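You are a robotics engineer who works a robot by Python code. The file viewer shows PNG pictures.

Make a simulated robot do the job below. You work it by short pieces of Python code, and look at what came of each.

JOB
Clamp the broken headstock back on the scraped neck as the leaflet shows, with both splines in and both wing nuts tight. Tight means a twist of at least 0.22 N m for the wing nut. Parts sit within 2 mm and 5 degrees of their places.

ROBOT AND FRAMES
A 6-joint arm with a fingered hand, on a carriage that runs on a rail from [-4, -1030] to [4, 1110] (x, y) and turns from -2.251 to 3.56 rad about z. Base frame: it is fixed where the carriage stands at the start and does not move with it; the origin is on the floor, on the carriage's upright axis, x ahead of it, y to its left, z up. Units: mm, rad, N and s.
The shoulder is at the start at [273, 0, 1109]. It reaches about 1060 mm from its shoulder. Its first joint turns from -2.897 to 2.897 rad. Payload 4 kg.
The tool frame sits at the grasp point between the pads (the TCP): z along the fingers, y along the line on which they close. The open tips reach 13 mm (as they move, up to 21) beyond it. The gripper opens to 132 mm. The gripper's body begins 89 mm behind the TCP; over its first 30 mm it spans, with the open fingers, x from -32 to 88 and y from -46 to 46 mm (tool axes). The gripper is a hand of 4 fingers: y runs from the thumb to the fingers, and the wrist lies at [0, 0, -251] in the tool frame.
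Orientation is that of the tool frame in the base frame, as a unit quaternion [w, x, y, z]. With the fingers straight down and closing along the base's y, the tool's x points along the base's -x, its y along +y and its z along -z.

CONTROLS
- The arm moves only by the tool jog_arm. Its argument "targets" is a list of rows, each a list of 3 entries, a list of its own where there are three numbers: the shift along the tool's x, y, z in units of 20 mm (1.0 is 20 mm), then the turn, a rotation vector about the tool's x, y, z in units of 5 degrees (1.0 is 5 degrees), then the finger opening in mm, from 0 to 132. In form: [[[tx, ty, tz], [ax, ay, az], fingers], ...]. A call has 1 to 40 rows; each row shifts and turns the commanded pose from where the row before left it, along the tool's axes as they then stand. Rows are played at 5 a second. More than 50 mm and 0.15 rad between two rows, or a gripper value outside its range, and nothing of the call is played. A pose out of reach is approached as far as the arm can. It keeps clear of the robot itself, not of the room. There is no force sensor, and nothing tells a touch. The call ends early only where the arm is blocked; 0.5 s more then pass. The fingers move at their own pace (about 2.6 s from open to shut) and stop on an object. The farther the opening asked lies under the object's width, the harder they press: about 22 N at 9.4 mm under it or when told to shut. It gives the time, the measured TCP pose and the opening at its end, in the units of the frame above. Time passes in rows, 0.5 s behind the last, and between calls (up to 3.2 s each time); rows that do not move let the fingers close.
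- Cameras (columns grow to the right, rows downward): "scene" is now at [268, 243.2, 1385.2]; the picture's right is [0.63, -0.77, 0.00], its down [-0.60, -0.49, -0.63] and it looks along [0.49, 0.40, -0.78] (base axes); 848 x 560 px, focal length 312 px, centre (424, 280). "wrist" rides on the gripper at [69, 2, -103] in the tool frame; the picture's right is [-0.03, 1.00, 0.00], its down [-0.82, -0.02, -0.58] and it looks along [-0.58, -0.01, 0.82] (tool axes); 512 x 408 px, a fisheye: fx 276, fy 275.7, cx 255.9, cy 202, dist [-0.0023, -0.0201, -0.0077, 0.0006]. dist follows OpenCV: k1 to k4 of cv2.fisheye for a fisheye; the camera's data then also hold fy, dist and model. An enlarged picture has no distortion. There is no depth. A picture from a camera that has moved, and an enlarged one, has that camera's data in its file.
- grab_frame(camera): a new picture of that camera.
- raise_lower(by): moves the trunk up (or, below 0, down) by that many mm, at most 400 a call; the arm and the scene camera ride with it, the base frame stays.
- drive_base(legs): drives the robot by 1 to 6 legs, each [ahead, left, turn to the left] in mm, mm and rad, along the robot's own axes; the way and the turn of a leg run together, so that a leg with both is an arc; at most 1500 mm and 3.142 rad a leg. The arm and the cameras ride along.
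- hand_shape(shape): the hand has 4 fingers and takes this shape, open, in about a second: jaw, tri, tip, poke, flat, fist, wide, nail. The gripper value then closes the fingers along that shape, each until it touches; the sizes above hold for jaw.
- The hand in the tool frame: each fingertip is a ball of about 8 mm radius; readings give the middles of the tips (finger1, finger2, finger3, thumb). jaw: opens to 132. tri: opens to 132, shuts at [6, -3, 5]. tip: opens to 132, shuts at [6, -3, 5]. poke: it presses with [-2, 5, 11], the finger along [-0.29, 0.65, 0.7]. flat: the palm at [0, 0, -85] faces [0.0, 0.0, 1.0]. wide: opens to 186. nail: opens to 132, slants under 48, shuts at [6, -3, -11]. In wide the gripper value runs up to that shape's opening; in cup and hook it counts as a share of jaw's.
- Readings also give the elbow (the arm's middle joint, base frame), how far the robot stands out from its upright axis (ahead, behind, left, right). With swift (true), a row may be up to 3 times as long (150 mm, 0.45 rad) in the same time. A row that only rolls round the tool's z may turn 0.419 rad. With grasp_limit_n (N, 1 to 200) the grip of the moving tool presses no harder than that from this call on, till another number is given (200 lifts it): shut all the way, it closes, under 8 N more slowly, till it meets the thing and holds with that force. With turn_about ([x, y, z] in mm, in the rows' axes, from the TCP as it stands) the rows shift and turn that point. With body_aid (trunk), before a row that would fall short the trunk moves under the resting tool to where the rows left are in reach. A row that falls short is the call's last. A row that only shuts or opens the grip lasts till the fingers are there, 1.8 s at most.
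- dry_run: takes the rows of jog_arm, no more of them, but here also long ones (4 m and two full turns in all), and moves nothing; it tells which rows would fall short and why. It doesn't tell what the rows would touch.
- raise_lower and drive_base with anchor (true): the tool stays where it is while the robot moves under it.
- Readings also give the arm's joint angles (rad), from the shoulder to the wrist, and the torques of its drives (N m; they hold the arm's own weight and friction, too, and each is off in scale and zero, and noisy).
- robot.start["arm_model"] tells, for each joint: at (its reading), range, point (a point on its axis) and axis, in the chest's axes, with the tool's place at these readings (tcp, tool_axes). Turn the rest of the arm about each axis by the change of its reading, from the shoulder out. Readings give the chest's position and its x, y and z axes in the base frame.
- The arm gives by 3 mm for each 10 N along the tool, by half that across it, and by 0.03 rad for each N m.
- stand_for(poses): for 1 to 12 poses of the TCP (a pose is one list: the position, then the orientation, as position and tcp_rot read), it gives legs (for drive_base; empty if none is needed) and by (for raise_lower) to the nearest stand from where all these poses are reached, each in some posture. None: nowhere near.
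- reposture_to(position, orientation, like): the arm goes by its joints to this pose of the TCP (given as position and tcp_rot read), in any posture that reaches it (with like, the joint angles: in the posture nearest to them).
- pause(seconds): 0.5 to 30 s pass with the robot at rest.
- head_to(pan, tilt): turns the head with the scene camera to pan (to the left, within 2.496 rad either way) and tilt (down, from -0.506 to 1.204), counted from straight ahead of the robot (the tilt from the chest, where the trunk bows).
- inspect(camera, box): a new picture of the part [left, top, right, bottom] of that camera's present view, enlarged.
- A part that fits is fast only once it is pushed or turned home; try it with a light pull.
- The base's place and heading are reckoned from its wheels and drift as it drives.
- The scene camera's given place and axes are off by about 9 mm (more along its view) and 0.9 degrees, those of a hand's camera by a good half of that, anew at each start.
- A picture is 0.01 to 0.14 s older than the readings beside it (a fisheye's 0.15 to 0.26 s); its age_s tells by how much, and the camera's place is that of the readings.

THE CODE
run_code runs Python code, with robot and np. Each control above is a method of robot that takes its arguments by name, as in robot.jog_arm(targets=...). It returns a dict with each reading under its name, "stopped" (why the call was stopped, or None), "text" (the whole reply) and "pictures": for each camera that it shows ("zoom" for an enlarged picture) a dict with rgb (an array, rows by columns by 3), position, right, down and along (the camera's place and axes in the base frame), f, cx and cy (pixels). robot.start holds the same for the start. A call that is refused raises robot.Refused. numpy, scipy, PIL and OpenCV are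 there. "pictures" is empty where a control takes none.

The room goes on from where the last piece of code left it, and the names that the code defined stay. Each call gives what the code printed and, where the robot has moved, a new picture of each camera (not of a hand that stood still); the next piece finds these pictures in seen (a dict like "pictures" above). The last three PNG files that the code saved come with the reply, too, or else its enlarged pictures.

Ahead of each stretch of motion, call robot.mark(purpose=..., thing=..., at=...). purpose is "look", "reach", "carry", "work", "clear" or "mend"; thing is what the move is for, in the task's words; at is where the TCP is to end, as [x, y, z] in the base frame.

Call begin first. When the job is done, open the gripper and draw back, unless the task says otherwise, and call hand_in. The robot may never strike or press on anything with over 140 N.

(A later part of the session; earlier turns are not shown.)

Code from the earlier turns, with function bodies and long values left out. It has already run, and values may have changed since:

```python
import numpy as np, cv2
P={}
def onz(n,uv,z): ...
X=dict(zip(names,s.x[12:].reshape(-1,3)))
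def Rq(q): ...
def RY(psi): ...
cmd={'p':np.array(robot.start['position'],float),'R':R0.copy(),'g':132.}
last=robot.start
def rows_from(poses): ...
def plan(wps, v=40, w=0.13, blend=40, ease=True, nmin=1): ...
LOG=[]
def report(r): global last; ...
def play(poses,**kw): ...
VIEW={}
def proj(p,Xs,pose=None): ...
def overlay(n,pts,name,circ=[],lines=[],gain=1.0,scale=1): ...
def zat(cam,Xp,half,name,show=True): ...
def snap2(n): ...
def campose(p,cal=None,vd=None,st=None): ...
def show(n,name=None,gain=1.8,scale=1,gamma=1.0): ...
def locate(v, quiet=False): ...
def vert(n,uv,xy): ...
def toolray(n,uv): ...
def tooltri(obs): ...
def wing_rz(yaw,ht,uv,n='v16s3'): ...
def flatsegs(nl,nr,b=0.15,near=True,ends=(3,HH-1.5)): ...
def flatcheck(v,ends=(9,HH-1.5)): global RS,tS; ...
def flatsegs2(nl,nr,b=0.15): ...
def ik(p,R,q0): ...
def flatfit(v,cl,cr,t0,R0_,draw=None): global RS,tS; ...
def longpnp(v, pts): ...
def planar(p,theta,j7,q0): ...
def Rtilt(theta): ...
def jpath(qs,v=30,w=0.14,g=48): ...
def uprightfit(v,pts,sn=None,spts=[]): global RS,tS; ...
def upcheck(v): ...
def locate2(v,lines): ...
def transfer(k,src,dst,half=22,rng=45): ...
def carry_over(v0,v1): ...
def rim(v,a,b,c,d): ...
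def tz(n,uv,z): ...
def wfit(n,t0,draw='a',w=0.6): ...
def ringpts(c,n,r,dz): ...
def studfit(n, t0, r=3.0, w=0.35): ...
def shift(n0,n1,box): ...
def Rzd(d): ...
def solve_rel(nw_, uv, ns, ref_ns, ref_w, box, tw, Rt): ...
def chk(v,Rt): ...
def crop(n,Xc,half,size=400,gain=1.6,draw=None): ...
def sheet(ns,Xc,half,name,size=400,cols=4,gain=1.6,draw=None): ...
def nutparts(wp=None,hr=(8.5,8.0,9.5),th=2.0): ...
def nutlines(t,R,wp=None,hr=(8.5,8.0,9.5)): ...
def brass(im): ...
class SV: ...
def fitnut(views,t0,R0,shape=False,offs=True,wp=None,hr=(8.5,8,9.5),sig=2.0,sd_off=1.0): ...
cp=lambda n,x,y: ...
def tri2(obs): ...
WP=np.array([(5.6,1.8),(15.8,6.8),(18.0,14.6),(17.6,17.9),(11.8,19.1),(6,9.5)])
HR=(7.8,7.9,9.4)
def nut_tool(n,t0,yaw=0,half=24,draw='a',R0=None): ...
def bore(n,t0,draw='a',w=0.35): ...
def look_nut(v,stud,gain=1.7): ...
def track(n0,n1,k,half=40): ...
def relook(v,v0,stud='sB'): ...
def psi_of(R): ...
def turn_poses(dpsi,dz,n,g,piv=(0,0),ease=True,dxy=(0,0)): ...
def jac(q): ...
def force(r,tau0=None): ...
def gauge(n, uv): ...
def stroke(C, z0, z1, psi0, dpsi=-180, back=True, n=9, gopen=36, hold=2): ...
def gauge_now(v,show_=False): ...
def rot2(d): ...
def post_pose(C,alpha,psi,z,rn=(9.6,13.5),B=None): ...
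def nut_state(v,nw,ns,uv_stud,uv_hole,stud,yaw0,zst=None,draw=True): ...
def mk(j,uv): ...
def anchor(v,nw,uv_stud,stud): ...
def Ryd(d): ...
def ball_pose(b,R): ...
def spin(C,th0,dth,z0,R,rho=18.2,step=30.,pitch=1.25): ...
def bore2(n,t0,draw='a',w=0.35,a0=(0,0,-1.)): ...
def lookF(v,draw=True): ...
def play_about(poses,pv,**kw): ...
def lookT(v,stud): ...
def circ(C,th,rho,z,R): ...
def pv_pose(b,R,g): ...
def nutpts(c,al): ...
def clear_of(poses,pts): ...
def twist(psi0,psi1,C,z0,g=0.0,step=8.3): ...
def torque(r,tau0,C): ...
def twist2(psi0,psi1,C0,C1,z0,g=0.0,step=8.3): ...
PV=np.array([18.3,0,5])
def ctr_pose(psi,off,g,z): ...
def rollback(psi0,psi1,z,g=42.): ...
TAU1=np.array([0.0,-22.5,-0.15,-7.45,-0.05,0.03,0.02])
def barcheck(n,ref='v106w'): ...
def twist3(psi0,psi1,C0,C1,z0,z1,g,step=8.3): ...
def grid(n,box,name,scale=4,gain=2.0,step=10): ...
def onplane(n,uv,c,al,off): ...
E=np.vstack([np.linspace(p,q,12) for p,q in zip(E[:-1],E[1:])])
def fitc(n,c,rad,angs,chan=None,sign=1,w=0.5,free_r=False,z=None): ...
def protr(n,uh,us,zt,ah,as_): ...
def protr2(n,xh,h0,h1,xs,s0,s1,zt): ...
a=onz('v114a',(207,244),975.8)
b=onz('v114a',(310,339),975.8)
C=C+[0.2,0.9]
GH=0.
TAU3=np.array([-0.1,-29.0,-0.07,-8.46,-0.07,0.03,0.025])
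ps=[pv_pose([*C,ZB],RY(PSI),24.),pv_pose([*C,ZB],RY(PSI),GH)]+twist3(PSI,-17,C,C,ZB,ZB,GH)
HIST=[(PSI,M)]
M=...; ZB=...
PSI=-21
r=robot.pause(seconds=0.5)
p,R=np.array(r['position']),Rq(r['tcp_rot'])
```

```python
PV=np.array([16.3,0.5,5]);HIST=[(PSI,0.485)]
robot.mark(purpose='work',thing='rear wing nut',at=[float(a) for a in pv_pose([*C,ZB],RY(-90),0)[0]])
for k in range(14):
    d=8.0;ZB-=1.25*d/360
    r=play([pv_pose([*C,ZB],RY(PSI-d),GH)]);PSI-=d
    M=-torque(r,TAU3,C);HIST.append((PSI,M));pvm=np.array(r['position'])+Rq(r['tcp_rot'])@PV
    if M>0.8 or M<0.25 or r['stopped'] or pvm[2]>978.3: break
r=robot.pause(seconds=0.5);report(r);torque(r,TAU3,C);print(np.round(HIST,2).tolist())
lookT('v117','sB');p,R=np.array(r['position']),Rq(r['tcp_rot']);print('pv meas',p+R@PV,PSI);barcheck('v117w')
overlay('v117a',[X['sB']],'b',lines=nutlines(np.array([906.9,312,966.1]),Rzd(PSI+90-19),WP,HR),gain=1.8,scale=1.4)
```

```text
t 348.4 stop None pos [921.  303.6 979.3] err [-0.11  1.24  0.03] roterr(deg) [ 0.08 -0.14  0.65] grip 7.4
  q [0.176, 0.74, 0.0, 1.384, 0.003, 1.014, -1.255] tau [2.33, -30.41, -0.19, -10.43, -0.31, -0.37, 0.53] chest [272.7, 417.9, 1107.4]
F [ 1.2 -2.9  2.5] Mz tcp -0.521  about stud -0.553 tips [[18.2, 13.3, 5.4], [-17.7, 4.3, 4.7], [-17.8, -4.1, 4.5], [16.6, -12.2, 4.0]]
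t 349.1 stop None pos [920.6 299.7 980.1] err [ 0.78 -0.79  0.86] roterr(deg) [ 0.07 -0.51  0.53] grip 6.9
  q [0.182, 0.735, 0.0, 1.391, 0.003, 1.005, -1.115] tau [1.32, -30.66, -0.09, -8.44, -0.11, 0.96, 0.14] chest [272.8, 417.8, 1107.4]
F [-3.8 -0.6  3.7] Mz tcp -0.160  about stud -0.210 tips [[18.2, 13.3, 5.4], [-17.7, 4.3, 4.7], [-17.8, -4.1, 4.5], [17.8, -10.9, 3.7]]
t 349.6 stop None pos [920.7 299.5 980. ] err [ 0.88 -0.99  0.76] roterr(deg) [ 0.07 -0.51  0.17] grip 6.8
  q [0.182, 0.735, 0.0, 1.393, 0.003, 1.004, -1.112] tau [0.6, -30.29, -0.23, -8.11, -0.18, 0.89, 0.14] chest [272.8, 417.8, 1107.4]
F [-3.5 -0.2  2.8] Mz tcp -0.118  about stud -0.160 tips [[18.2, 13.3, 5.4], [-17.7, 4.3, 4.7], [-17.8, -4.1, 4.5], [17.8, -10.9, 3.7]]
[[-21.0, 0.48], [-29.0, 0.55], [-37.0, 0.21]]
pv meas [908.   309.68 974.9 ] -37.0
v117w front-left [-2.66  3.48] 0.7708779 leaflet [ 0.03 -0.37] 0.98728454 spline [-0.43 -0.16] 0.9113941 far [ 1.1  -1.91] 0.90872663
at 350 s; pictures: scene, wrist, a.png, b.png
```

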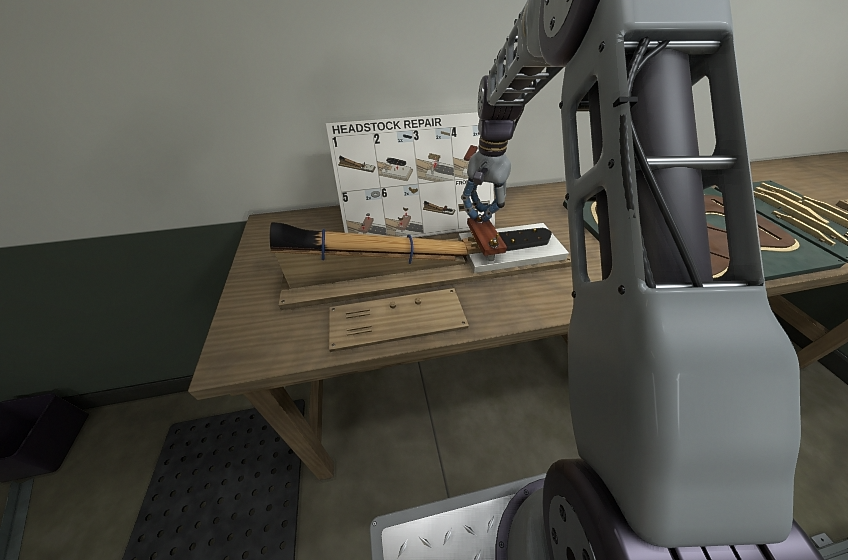

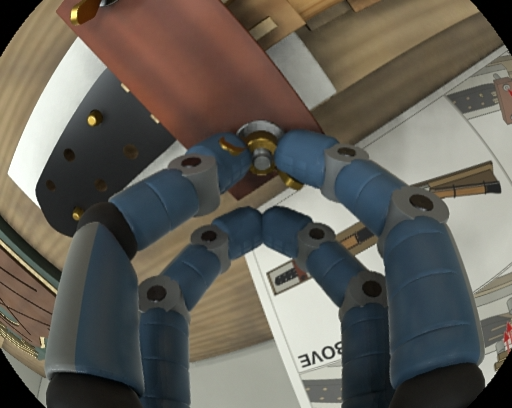

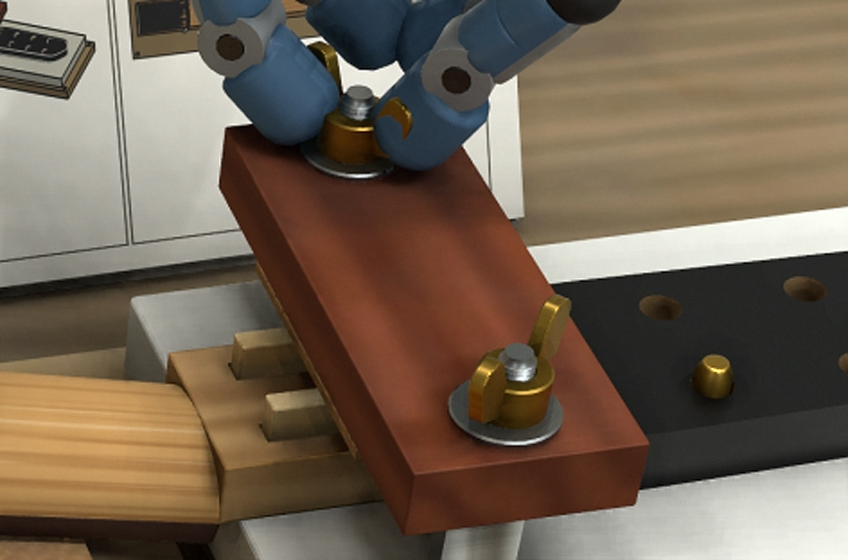

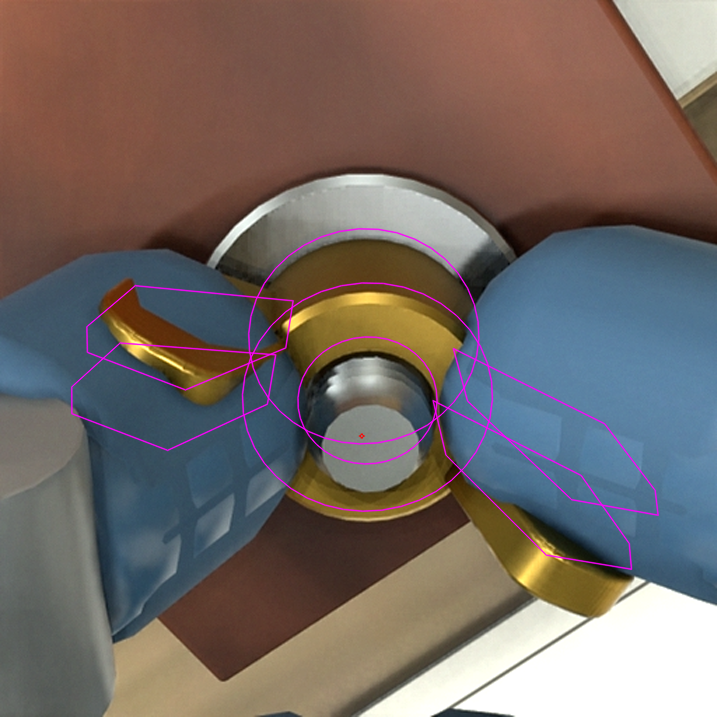

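```python
def feel(nmax,stop=0.8,d=8.0,tau0=None,g=None,zmax=978.3,psimin=-264.5):
    global PSI,ZB,PV,r
    tau0=TAU3 if tau0 is None else tau0;g=GH if g is None else g;H=[]
    for k in range(nmax):
        if PSI-d<psimin: break
        F=force(last,tau0);Ft=cmd['R'].T@np.r_[F[:2],0]
        PV=np.array([np.clip(PV[0]+np.clip(0.1*Ft[0],-0.25,0.25),15.8,19),PV[1],5]);ZB-=1.25*d/360
        ps=[pv_pose([*C,ZB],RY(PSI-d),g)];r=robot.jog_arm(targets=rows_from(ps));cmd['p'],cmd['R'],cmd['g']=ps[0][0].copy(),ps[0][1].copy(),g;PSI-=d
        globals()['last']=r;LOG.append({k_:v for k_,v in r.items() if k_!='pictures'})
        f=force(r,tau0);dd=(np.array(r['position'][:2])-C)/1000;M=-(f[3]+dd[0]*f[1]-dd[1]*f[0]);pvm=np.array(r['position'])+Rq(r['tcp_rot'])@PV
        print('t',r['t'],'psi',PSI,'M %.2f'%M,'F',f[:3].round(1),'pv',pvm.round(1),'tips',r['fingertips'][0],r['fingertips'][3],r['grip_width']);H.append((PSI,M))
        if M>stop or r['stopped'] or pvm[2]>zmax: break
    return H
robot.mark(purpose='work',thing='rear wing nut',at=[float(a) for a in pv_pose([*C,ZB],RY(-130),0)[0]])
H1=feel(12)
r=robot.pause(seconds=0.5);report(r);torque(r,TAU3,C)
lookT('v118','sB');p,R=np.array(r['position']),Rq(r['tcp_rot']);print('pv meas',p+R@PV,PSI);barcheck('v118w')
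overlay('v118a',[X['sB']],'b',lines=nutlines(np.array([906.9,312,966.0]),Rzd(PSI+90-24),WP,HR),gain=1.8,scale=1.4)
```

```text
t 350.3 psi -45.0 M 0.20 F [-0.5  2.6  2.6] pv [907.1 311.5 976.4] tips [18.2, 13.3, 5.4] [17.8, -10.9, 3.7] 6.8
t 351.2 psi -53.0 M 0.13 F [0.6 3.  0.3] pv [907.9 310.2 977.1] tips [18.4, 11.9, 4.8] [18.1, -12.2, 4.6] 6.8
t 351.9 psi -61.0 M 0.23 F [ 0.7  2.9 -0.1] pv [906.9 309.7 976.1] tips [18.4, 11.9, 4.8] [18.1, -12.2, 4.6] 6.7
t 352.6 psi -69.0 M 0.14 F [ 1.7  3.4 -0.3] pv [907.2 310.6 975.2] tips [18.4, 11.9, 4.8] [18.1, -12.2, 4.6] 6.9
t 353.3 psi -77.0 M 0.28 F [ 2.3  2.4 -0.6] pv [906.6 310.1 976. ] tips [18.4, 11.9, 4.8] [18.1, -12.2, 4.6] 6.7
t 354.1 psi -85.0 M 0.11 F [ 1.3  5.9 -0.7] pv [907.9 310.5 974.4] tips [18.4, 11.9, 4.8] [18.3, -11.7, 3.3] 6.5
t 354.8 psi -93.0 M 0.31 F [-0.6  3.1 -0.2] pv [906.  310.5 976.1] tips [18.4, 11.9, 4.8] [18.3, -11.7, 3.3] 6.5
t 355.6 psi -101.0 M 0.24 F [ 0.8  3.2 -0.7] pv [907.  311.4 974.8] tips [18.4, 11.9, 4.8] [18.3, -11.7, 3.3] 6.5
t 356.3 psi -109.0 M 0.61 F [-2.4 -0.4 -1.6] pv [906.9 313.1 975.6] tips [18.4, 11.9, 4.8] [17.8, -10.8, 3.8] 6.5
t 357.0 psi -117.0 M 0.38 F [-2.3 -1.3 -1.6] pv [907.  311.6 975.8] tips [18.4, 11.9, 4.8] [17.9, -10.0, 2.4] 6.5
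t 357.8 psi -125.0 M 0.31 F [-3.   1.4 -0.7] pv [906.2 312.1 975.8] tips [18.4, 11.9, 4.8] [17.9, -10.0, 2.4] 6.5
t 358.5 psi -133.0 M 0.62 F [-4.1  0.9 -1.4] pv [907.8 311.3 975.7] tips [18.4, 11.9, 4.8] [17.5, -10.4, 3.7] 6.5
t 359.1 stop None pos [895.4 298.3 980.5] err [0.93 0.41 1.59] roterr(deg) [-0.18 -0.45  1.16] grip 6.7
  q [0.188, 0.682, 0.0, 1.497, -0.002, 0.955, 0.546] tau [0.5, -26.98, 0.06, -6.56, 0.31, 1.19, 0.57] chest [272.8, 417.8, 1107.4]
F [-4.3  0.9 -1.4] Mz tcp -0.557  about stud -0.622 tips [[18.4, 11.9, 4.8], [-18.0, 3.3, 2.5], [-17.6, -4.4, 3.3], [17.5, -10.4, 3.7]]
pv meas [907.81 311.35 975.56] -133.0
v118w front-left [-2.34  3.13] 0.7489868 leaflet [ 0.07 -0.28] 0.98959434 spline [-0.93 -0.19] 0.90394205 far [-0.81 -1.64] 0.98758525
at 359 s; pictures: scene, wrist, a.png, b.png
```

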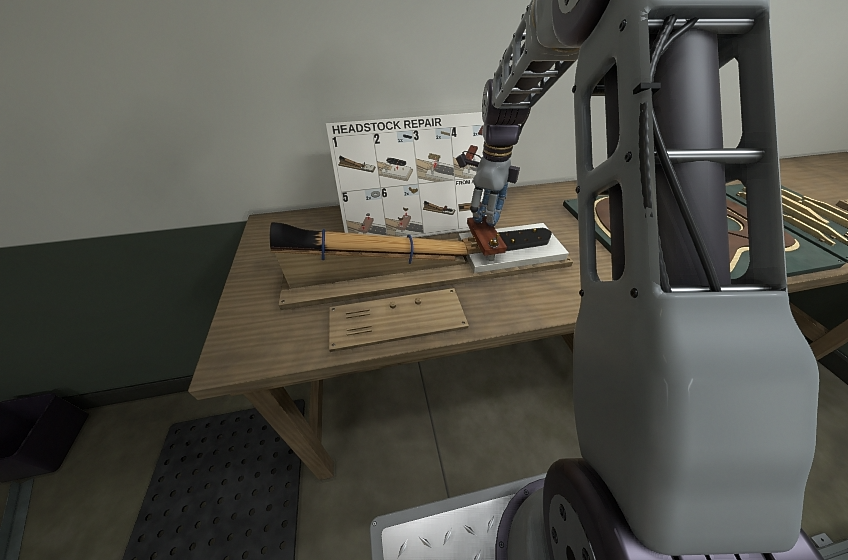

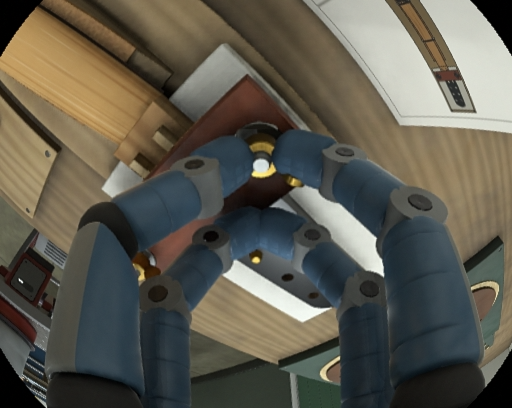

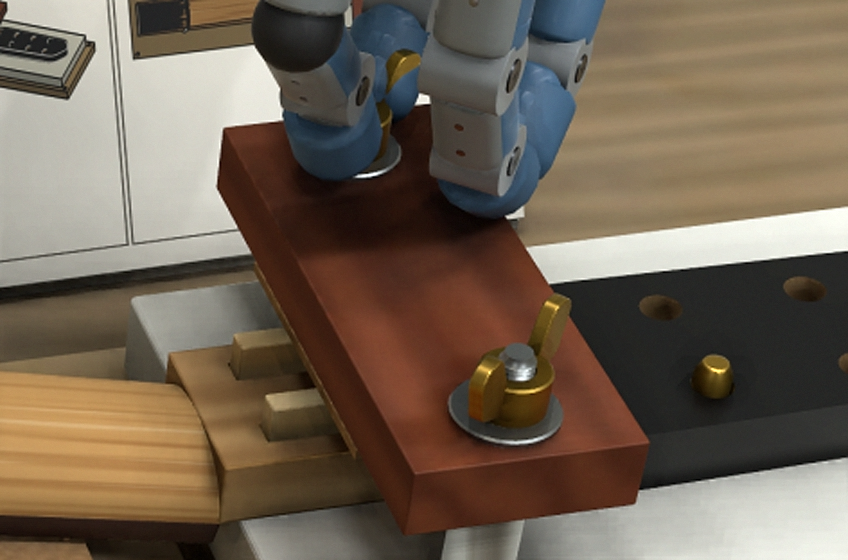

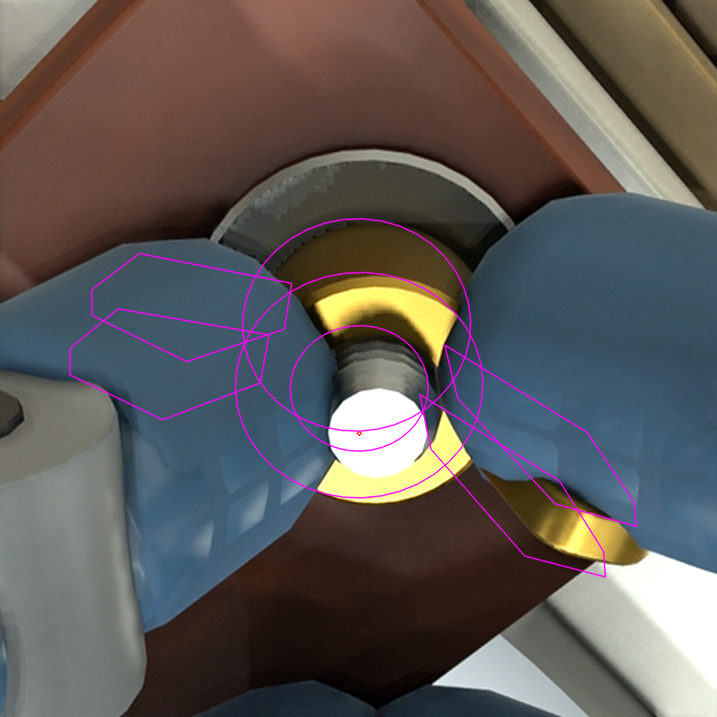

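```python
ZB-=0.8
robot.mark(purpose='work',thing='rear wing nut',at=[float(a) for a in pv_pose([*C,ZB],RY(-173),0)[0]])
H2=feel(5,stop=1.0)
r=robot.pause(seconds=0.5);report(r);torque(r,TAU3,C)
lookT('v119','sB');p,R=np.array(r['position']),Rq(r['tcp_rot']);print('pv meas',p+R@PV,PSI);barcheck('v119w')
overlay('v119a',[X['sB']],'b',lines=nutlines(np.array([906.9,312,965.7]),Rzd(PSI+90-20),WP,HR),gain=1.8,scale=1.4)
```

```text
t 359.8 psi -141.0 M 0.94 F [-4.5  0.8 -3.3] pv [907.3 313.  974.9] tips [18.4, 11.9, 4.8] [16.1, -9.5, 3.5] 6.6
t 360.4 psi -149.0 M 1.10 F [-6.3  0.8 -2.8] pv [908.6 311.4 975.3] tips [18.4, 11.9, 4.8] [14.5, -9.0, 2.6] 6.3
t 361.0 stop None pos [893.5 302.4 980.1] err [1.66 0.29 2.04] roterr(deg) [ 0.01 -0.47  1.52] grip 6.3
  q [0.185, 0.675, 0.0, 1.508, 0.002, 0.949, 0.817] tau [1.19, -25.47, -0.09, -5.71, 0.53, 1.69, 1.02] chest [272.8, 417.8, 1107.4]
F [-6.2  1.  -2.7] Mz tcp -1.013  about stud -1.078 tips [[17.8, 11.9, 4.0], [-18.0, 3.3, 2.5], [-17.6, -4.4, 3.3], [14.5, -9.0, 2.6]]
pv meas [908.57 311.39 975.23] -149.0
v119w front-left [-2.4  3.1] 0.74653006 leaflet [ 0.1  -0.29] 0.98736393 spline [-0.86 -0.22] 0.91142106 far [-0.72 -1.59] 0.9833103
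at 361 s; pictures: scene, wrist, a.png, b.png
```

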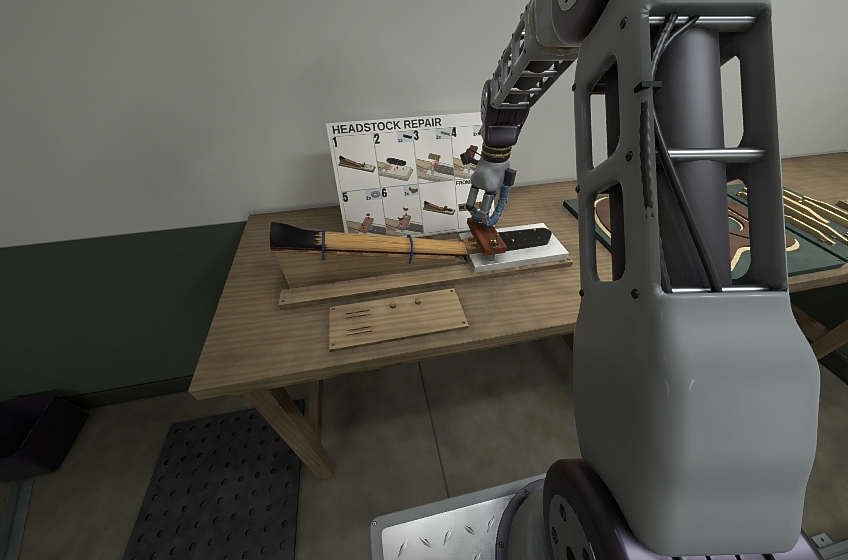

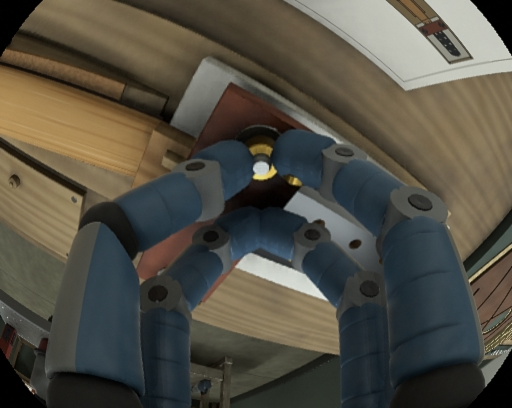

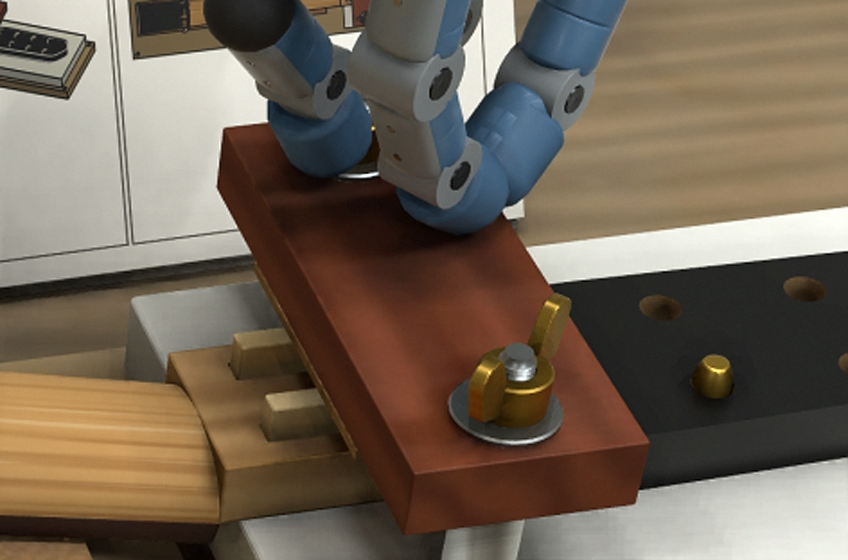

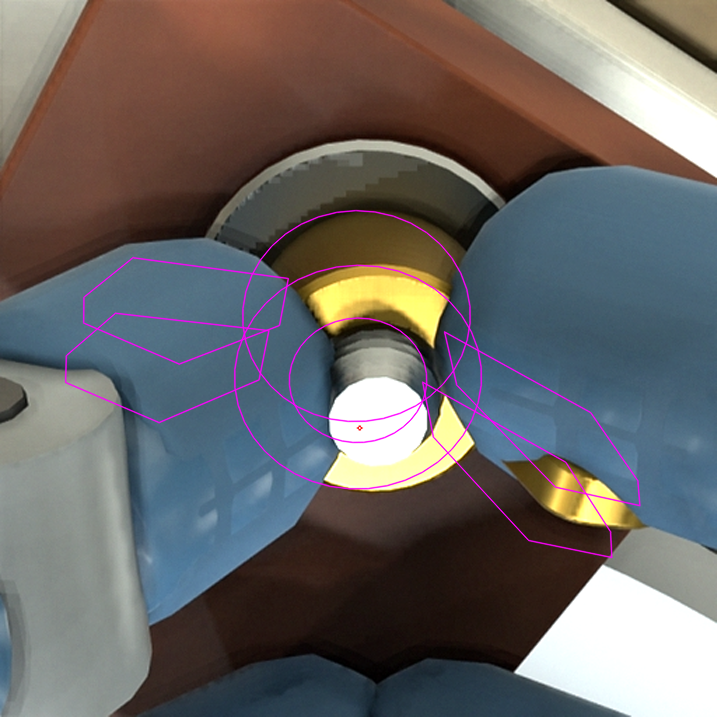

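```python
robot.mark(purpose='clear',thing='rear wing nut',at=[float(a) for a in pv_pose([*C,ZB],RY(-133),42)[0]])
ps=[pv_pose([*C,ZB],RY(a),0.) for a in(-141,-133)]+[pv_pose([*C,ZB],RY(-133),42.)]
r=play(ps);PSI=-133;torque(r,TAU3,C)
lookT('v120','sB');barcheck('v120w')
overlay('v120a',[X['sB']],'b',lines=nutlines(np.array([906.9,312,965.8]),Rzd(-72),WP,HR),gain=1.8,scale=1.4)
grid('v120a',(100,150,440,420),'c',3)
```

```text
t 363.1 stop None pos [895.7 300.  979.8] err [0.9  1.76 1.74] roterr(deg) [-0.12 -0.3   0.03] grip 43.2
  q [0.187, 0.686, 0.0, 1.491, -0.003, 0.96, 0.567] tau [-0.08, -27.15, -0.15, -8.35, -0.01, 0.16, -0.01] chest [272.6, 417.8, 1107.5]
F [-0.3  0.2 -1.7] Mz tcp 0.021  about stud 0.016 tips [[18.3, 28.9, 5.2], [-17.1, 27.7, 5.3], [-17.8, -28.6, 4.1], [17.5, -29.1, 6.0]]
v120w front-left [-2.48  3.69] 0.7360596 leaflet [-0.02 -0.04] 0.9897661 spline [-1.07  0.52] 0.7814862 far [-1.09 -0.57] 0.9068417
at 363 s; pictures: scene, wrist, a.png, b.png, c.png
```

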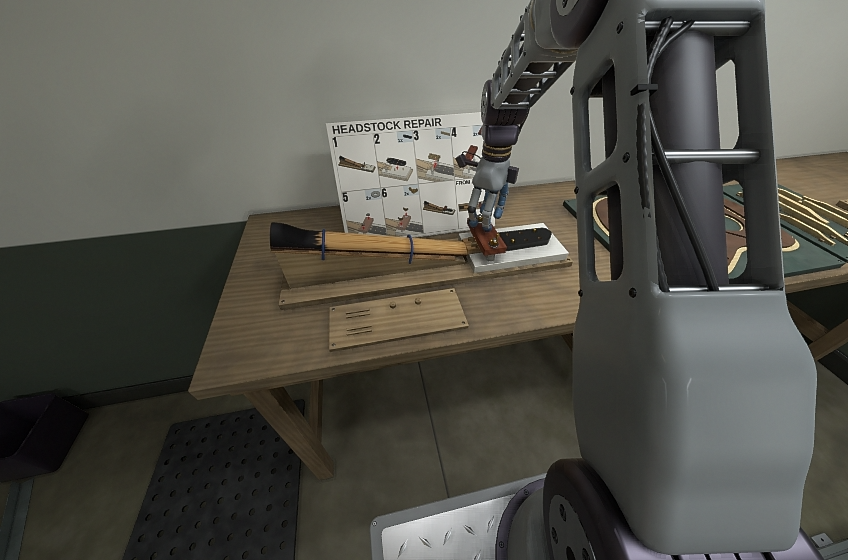

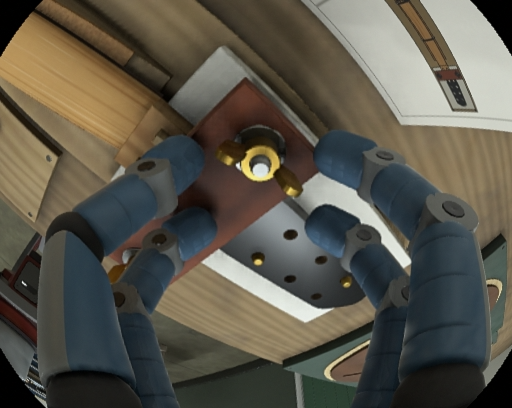

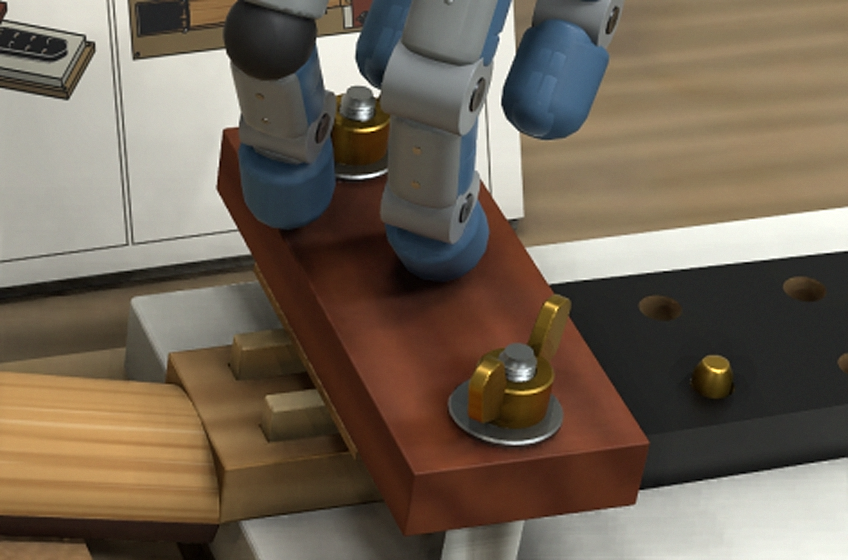

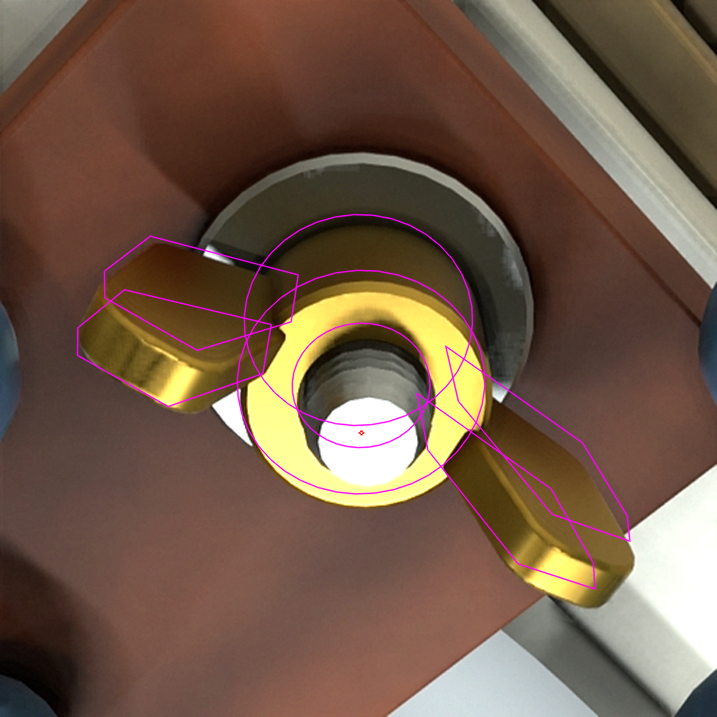

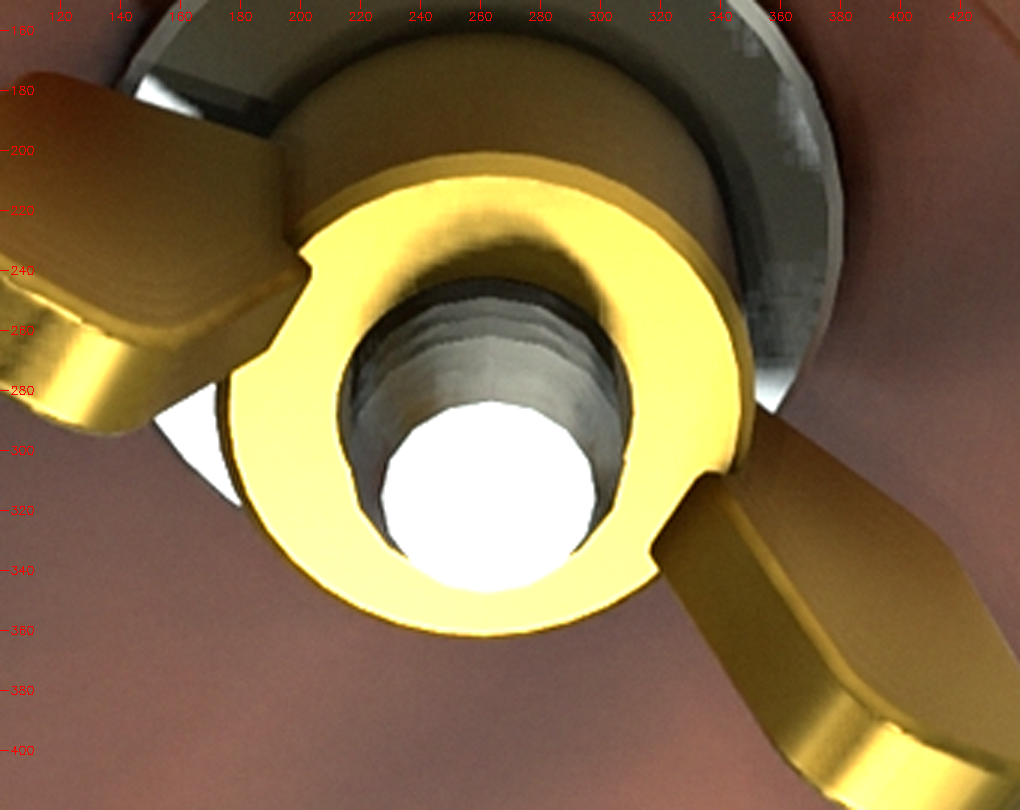

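```python
protr2('v120a',261.5,208.5,360.5,263,283.7,347,975.3)
n='v120a';zt=975.3;R_=VIEW['v120']['R'];th=np.degrees(np.arctan2(R_[1,0],R_[0,0]))
ci,ri,ei=fitc(n,onz(n,(261.5,284.5),zt),4.4,th+np.arange(-95,96,5),chan=(1,0,-1),sign=1,w=0.5)
cs,rs,es=fitc(n,onz(n,(263,315.3),980.45),3.03,np.arange(0,360,6),sign=0,w=0.3,free_r=True)
o=campose(P[n])[0];d=cs-o;k=((ci[:2]-o[:2])@d[:2])/(d[:2]@d[:2]);print('protrusion',(o+k*d)[2]-zt)
a=onz(n,(196,254),zt);b=onz(n,(326,320.5),zt);al=np.degrees(np.arctan2(*(b-a)[[1,0]]));print('alpha rear',al)
# angle under load, from the wing's far edge
for nn,uh,S in(('v119a',(269,266),[(372,343),(390,362),(400,369),(415,374),(435,377),(455,377)]),('v118a',(268,275),[(358,350),(380,378),(395,392),(415,399),(440,403),(452,403)])):
    c0=onz(nn,uh,zt);S=np.array(S,float)
    best=min(((np.mean([np.linalg.norm(proj(P[nn],c0+E@Rzd(a_).T)-s,axis=1).min() for s in S]),a_) for a_ in range(-90,-40)));print(nn,best)
zat('scene',X['sF']-[0,0,6],8,'v120f',show=False);show('v120f','a',1.8)
zat('scene',X['sB']-[0,0,6],8,'v120r',show=False);show('v120r','b',1.8)
```

```text
v120a hub [906.38 311.01 975.3 ] dia 15.2 protrusion 5.27
protrusion 5.373463240835008
alpha rear -74.1906148885132
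v119a (np.float64(0.9656823819414146), -75)
v118a (np.float64(2.075995387251047), -66)
at 363 s; pictures: a.png, b.png
```

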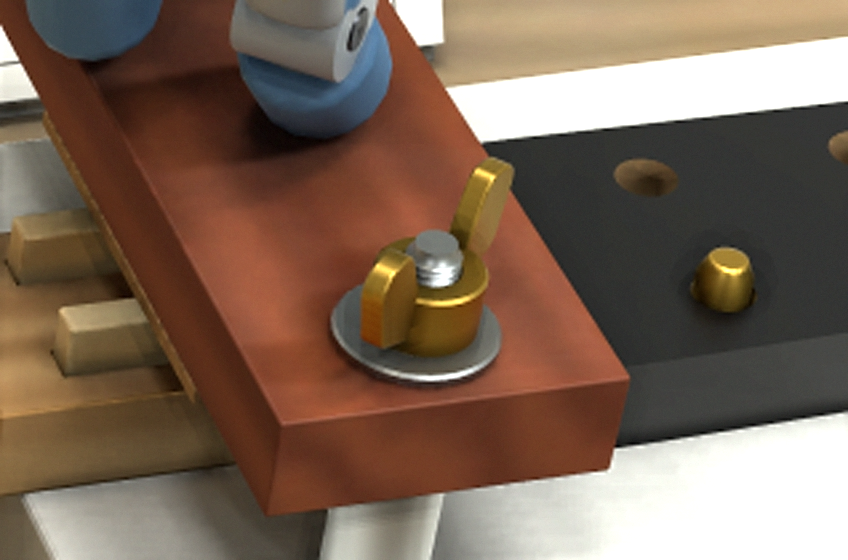

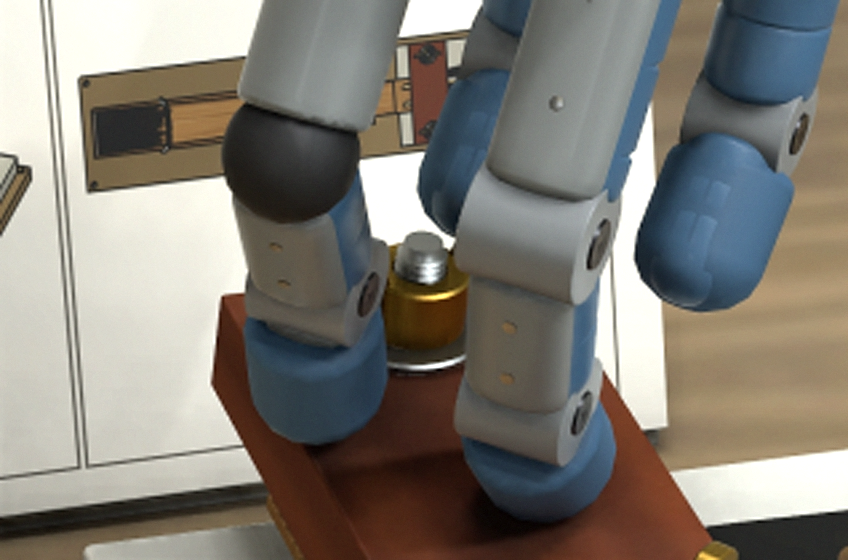

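```python
C0=C.copy();PV=np.array([17.5,0,5]);C=np.array([806.3,310.2]);ZB=974.7;P2=-98.0
pv0=cmd['p']+cmd['R']@PV
wps=[pv_pose([pv0[0]-2,pv0[1],998],RY(-127),42),pv_pose([C[0]+3,C[1],998],RY(-103),42),pv_pose([*C,ZB],RY(P2),32)]
ps=plan(wps,v=16,w=0.14,blend=10)
pts=np.vstack([nutpts([806.4,312,966.1],-50.6),nutpts([906.5,311.7,965.85],-74)])
cl=clear_of(ps,pts);print(len(ps),np.array(cl))
assert min(cl)>2.5
robot.mark(purpose='reach',thing='front wing nut',at=[float(a) for a in ps[-1][0]])
r=play(ps);PSI=P2;print('pv',np.array(r['position'])+Rq(r['tcp_rot'])@PV)
robot.mark(purpose='work',thing='front wing nut',at=[float(a) for a in pv_pose([*C,ZB],RY(-125),0)[0]])
GH=6.
r=play([(cmd['p'].copy(),cmd['R'].copy(),GH)]+twist3(PSI,-119,C,C,ZB,ZB,GH));PSI=-119;M=-torque(r,TAU1,C)
if M<0.8: H3=feel(3,stop=0.8,d=7.0,tau0=TAU1)
r=robot.pause(seconds=0.5);report(r);torque(r,TAU1,C)
lookT('v121','sF');p,R=np.array(r['position']),Rq(r['tcp_rot']);print('pv meas',p+R@PV,PSI);barcheck('v121w')
overlay('v121a',[X['sF']],'b',lines=nutlines(np.array([806.4,312.2,966.1]),Rzd(-50.6),WP,HR),gain=1.8,scale=1.4)
```

```text
11 [6.9 7.2 7.2 5.5 6.4 7.3 6.2 4.9 6.4 6.5 5.6]
t 365.8 stop None pos [804.5 293.3 981. ] err [0.64 0.43 1.3 ] roterr(deg) [-0.1  -0.24 -0.19] grip 30.2
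  q [0.23, 0.511, 0.0, 1.812, 0.002, 0.817, -0.089] tau [0.03, -23.27, -0.1, -7.66, 0.0, 0.07, 0.0] chest [272.6, 417.8, 1107.5]
pv [807.01 310.61 975.98]
t 367.9 stop None pos [796.9 296.5 981.3] err [-0.92  1.61  1.6 ] roterr(deg) [-0.04 -0.16  0.34] grip 9.7
  q [0.229, 0.497, 0.0, 1.834, -0.002, 0.806, 0.272] tau [1.68, -22.81, -0.05, -7.15, -0.22, 0.35, 0.26] chest [272.7, 417.9, 1107.4]
F [-1.7 -1.9  0.9] Mz tcp -0.263  about stud -0.269 tips [[17.7, 12.3, 4.8], [-17.9, 6.1, 3.4], [-18.0, -5.4, 3.3], [16.5, -12.8, 4.9]]
t 368.6 psi -126.0 M 0.64 F [-1.5 -3.5  0.1] pv [806.8 311.3 976.9] tips [17.7, 12.3, 4.8] [14.5, -13.0, 4.4] 8.2
t 369.3 psi -133.0 M 1.14 F [-3.9 -2.7 -1. ] pv [806.6 312.2 978. ] tips [18.0, 12.0, 4.8] [13.4, -13.0, 5.6] 7.4
t 369.8 stop None pos [795.3 299.6 983. ] err [0.59 1.83 3.35] roterr(deg) [ 0.08 -0.47  1.93] grip 6.6
  q [0.223, 0.489, 0.0, 1.848, 0.003, 0.796, 0.49] tau [3.1, -21.4, -0.05, -5.46, 0.05, 0.93, 1.04] chest [272.7, 417.9, 1107.4]
F [-4.3 -2.8 -1.1] Mz tcp -1.034  about stud -1.049 tips [[18.0, 12.0, 4.8], [-18.8, 7.9, 3.9], [-18.2, -7.0, 4.4], [12.8, -12.3, 6.2]]
pv meas [806.51 312.42 978.11] -133.0
v121w front-left [-0.66  3.12] 0.7991565 leaflet [ 0.48 -0.21] 0.9891839 spline [-0.19  0.22] 0.9665712 far [-0.17 -1.21] 0.996784
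at 370 s; pictures: scene, wrist, a.png, b.png
```

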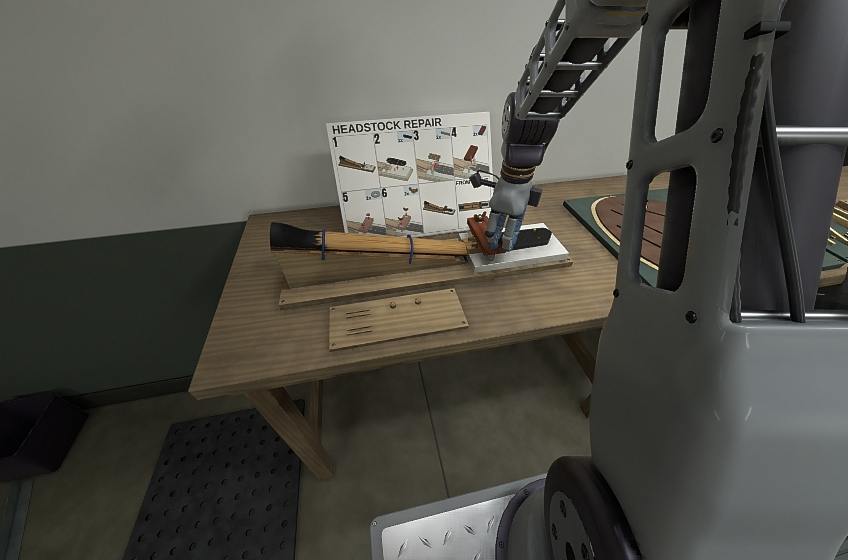

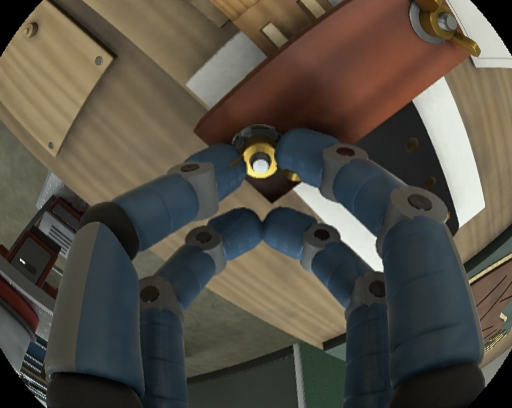

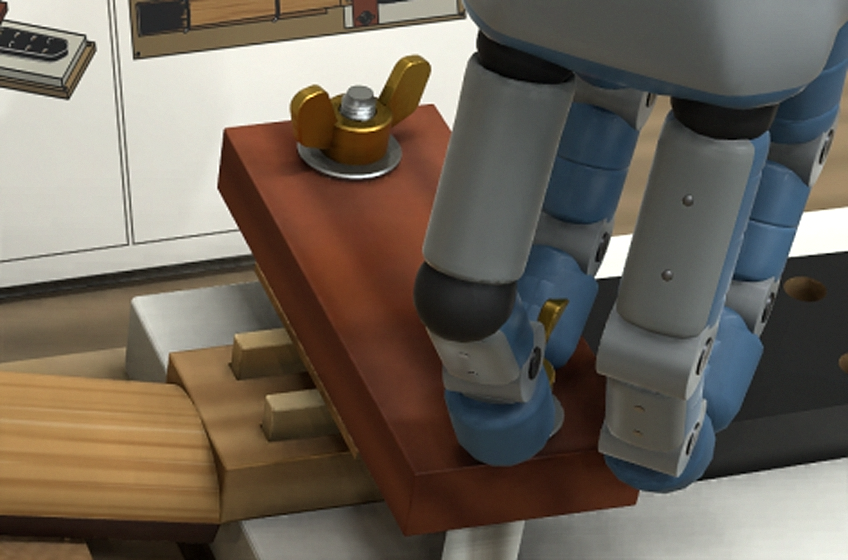

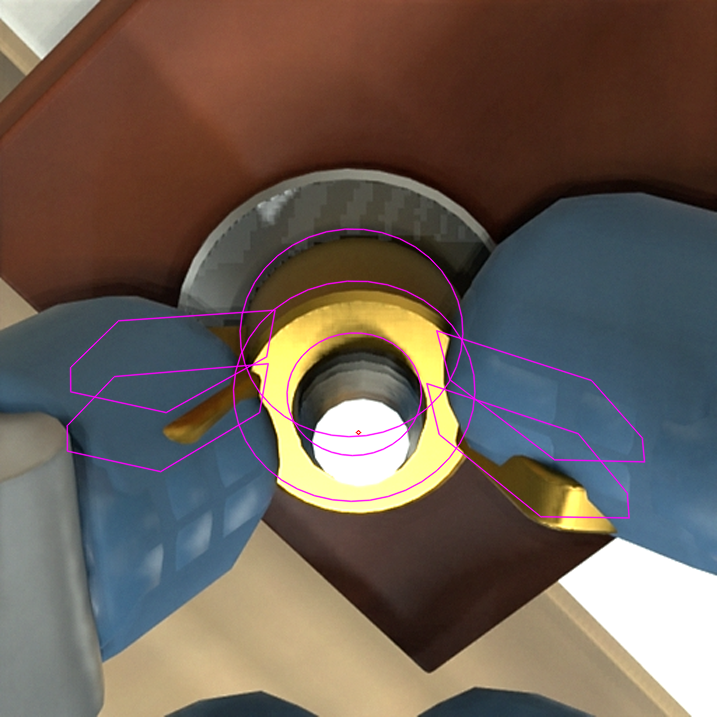

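```python
END=np.array([750.,320.,1115.])
robot.mark(purpose='clear',thing='front wing nut',at=[float(a) for a in END])
ps=[pv_pose([*C,ZB],RY(a),GH) for a in(-125,-117)]+[pv_pose([*C,ZB],RY(-117),42.)]
sv=dict(cmd);cmd['p'],cmd['R'],cmd['g']=ps[-1][0].copy(),ps[-1][1].copy(),42.
up=plan([(cmd['p']+[0,0,45],RY(-117),50),(END,RY(-110),90)],v=30,w=0.12,blend=25)
print(np.array(clear_of(up,nutpts([806.4,312,966.1],-50.6))));cmd.update(sv)
r=play(ps+up)
snap2('v122')
zat('scene',[856,312,950],34,'v122w',show=False);show('v122w','a',1.6,1.3)
zat('wrist',[856,300,945],110,'v122a',show=False);show('v122a','b',1.6,1.7)
zat('scene',[985,380,1040],62,'v122l',show=False);show('v122l','c',1.3,1.5)
```

```text
[  5.    8.   25.7  49.6  73.7  96.9 111.5]
t 372.9 stop None pos [ 748.9  322.1 1115.7] err [-1.1  2.1  0.7] roterr(deg) [-0.09 -0.07 -0.2 ] grip 80.8
  q [0.194, 0.229, 0.0, 1.845, -0.005, 1.068, 0.164] tau [0.01, -17.01, -0.06, -9.01, 0.04, 0.12, -0.02] chest [272.7, 417.8, 1107.4]
at 373 s; pictures: scene, wrist, a.png, b.png, c.png
```

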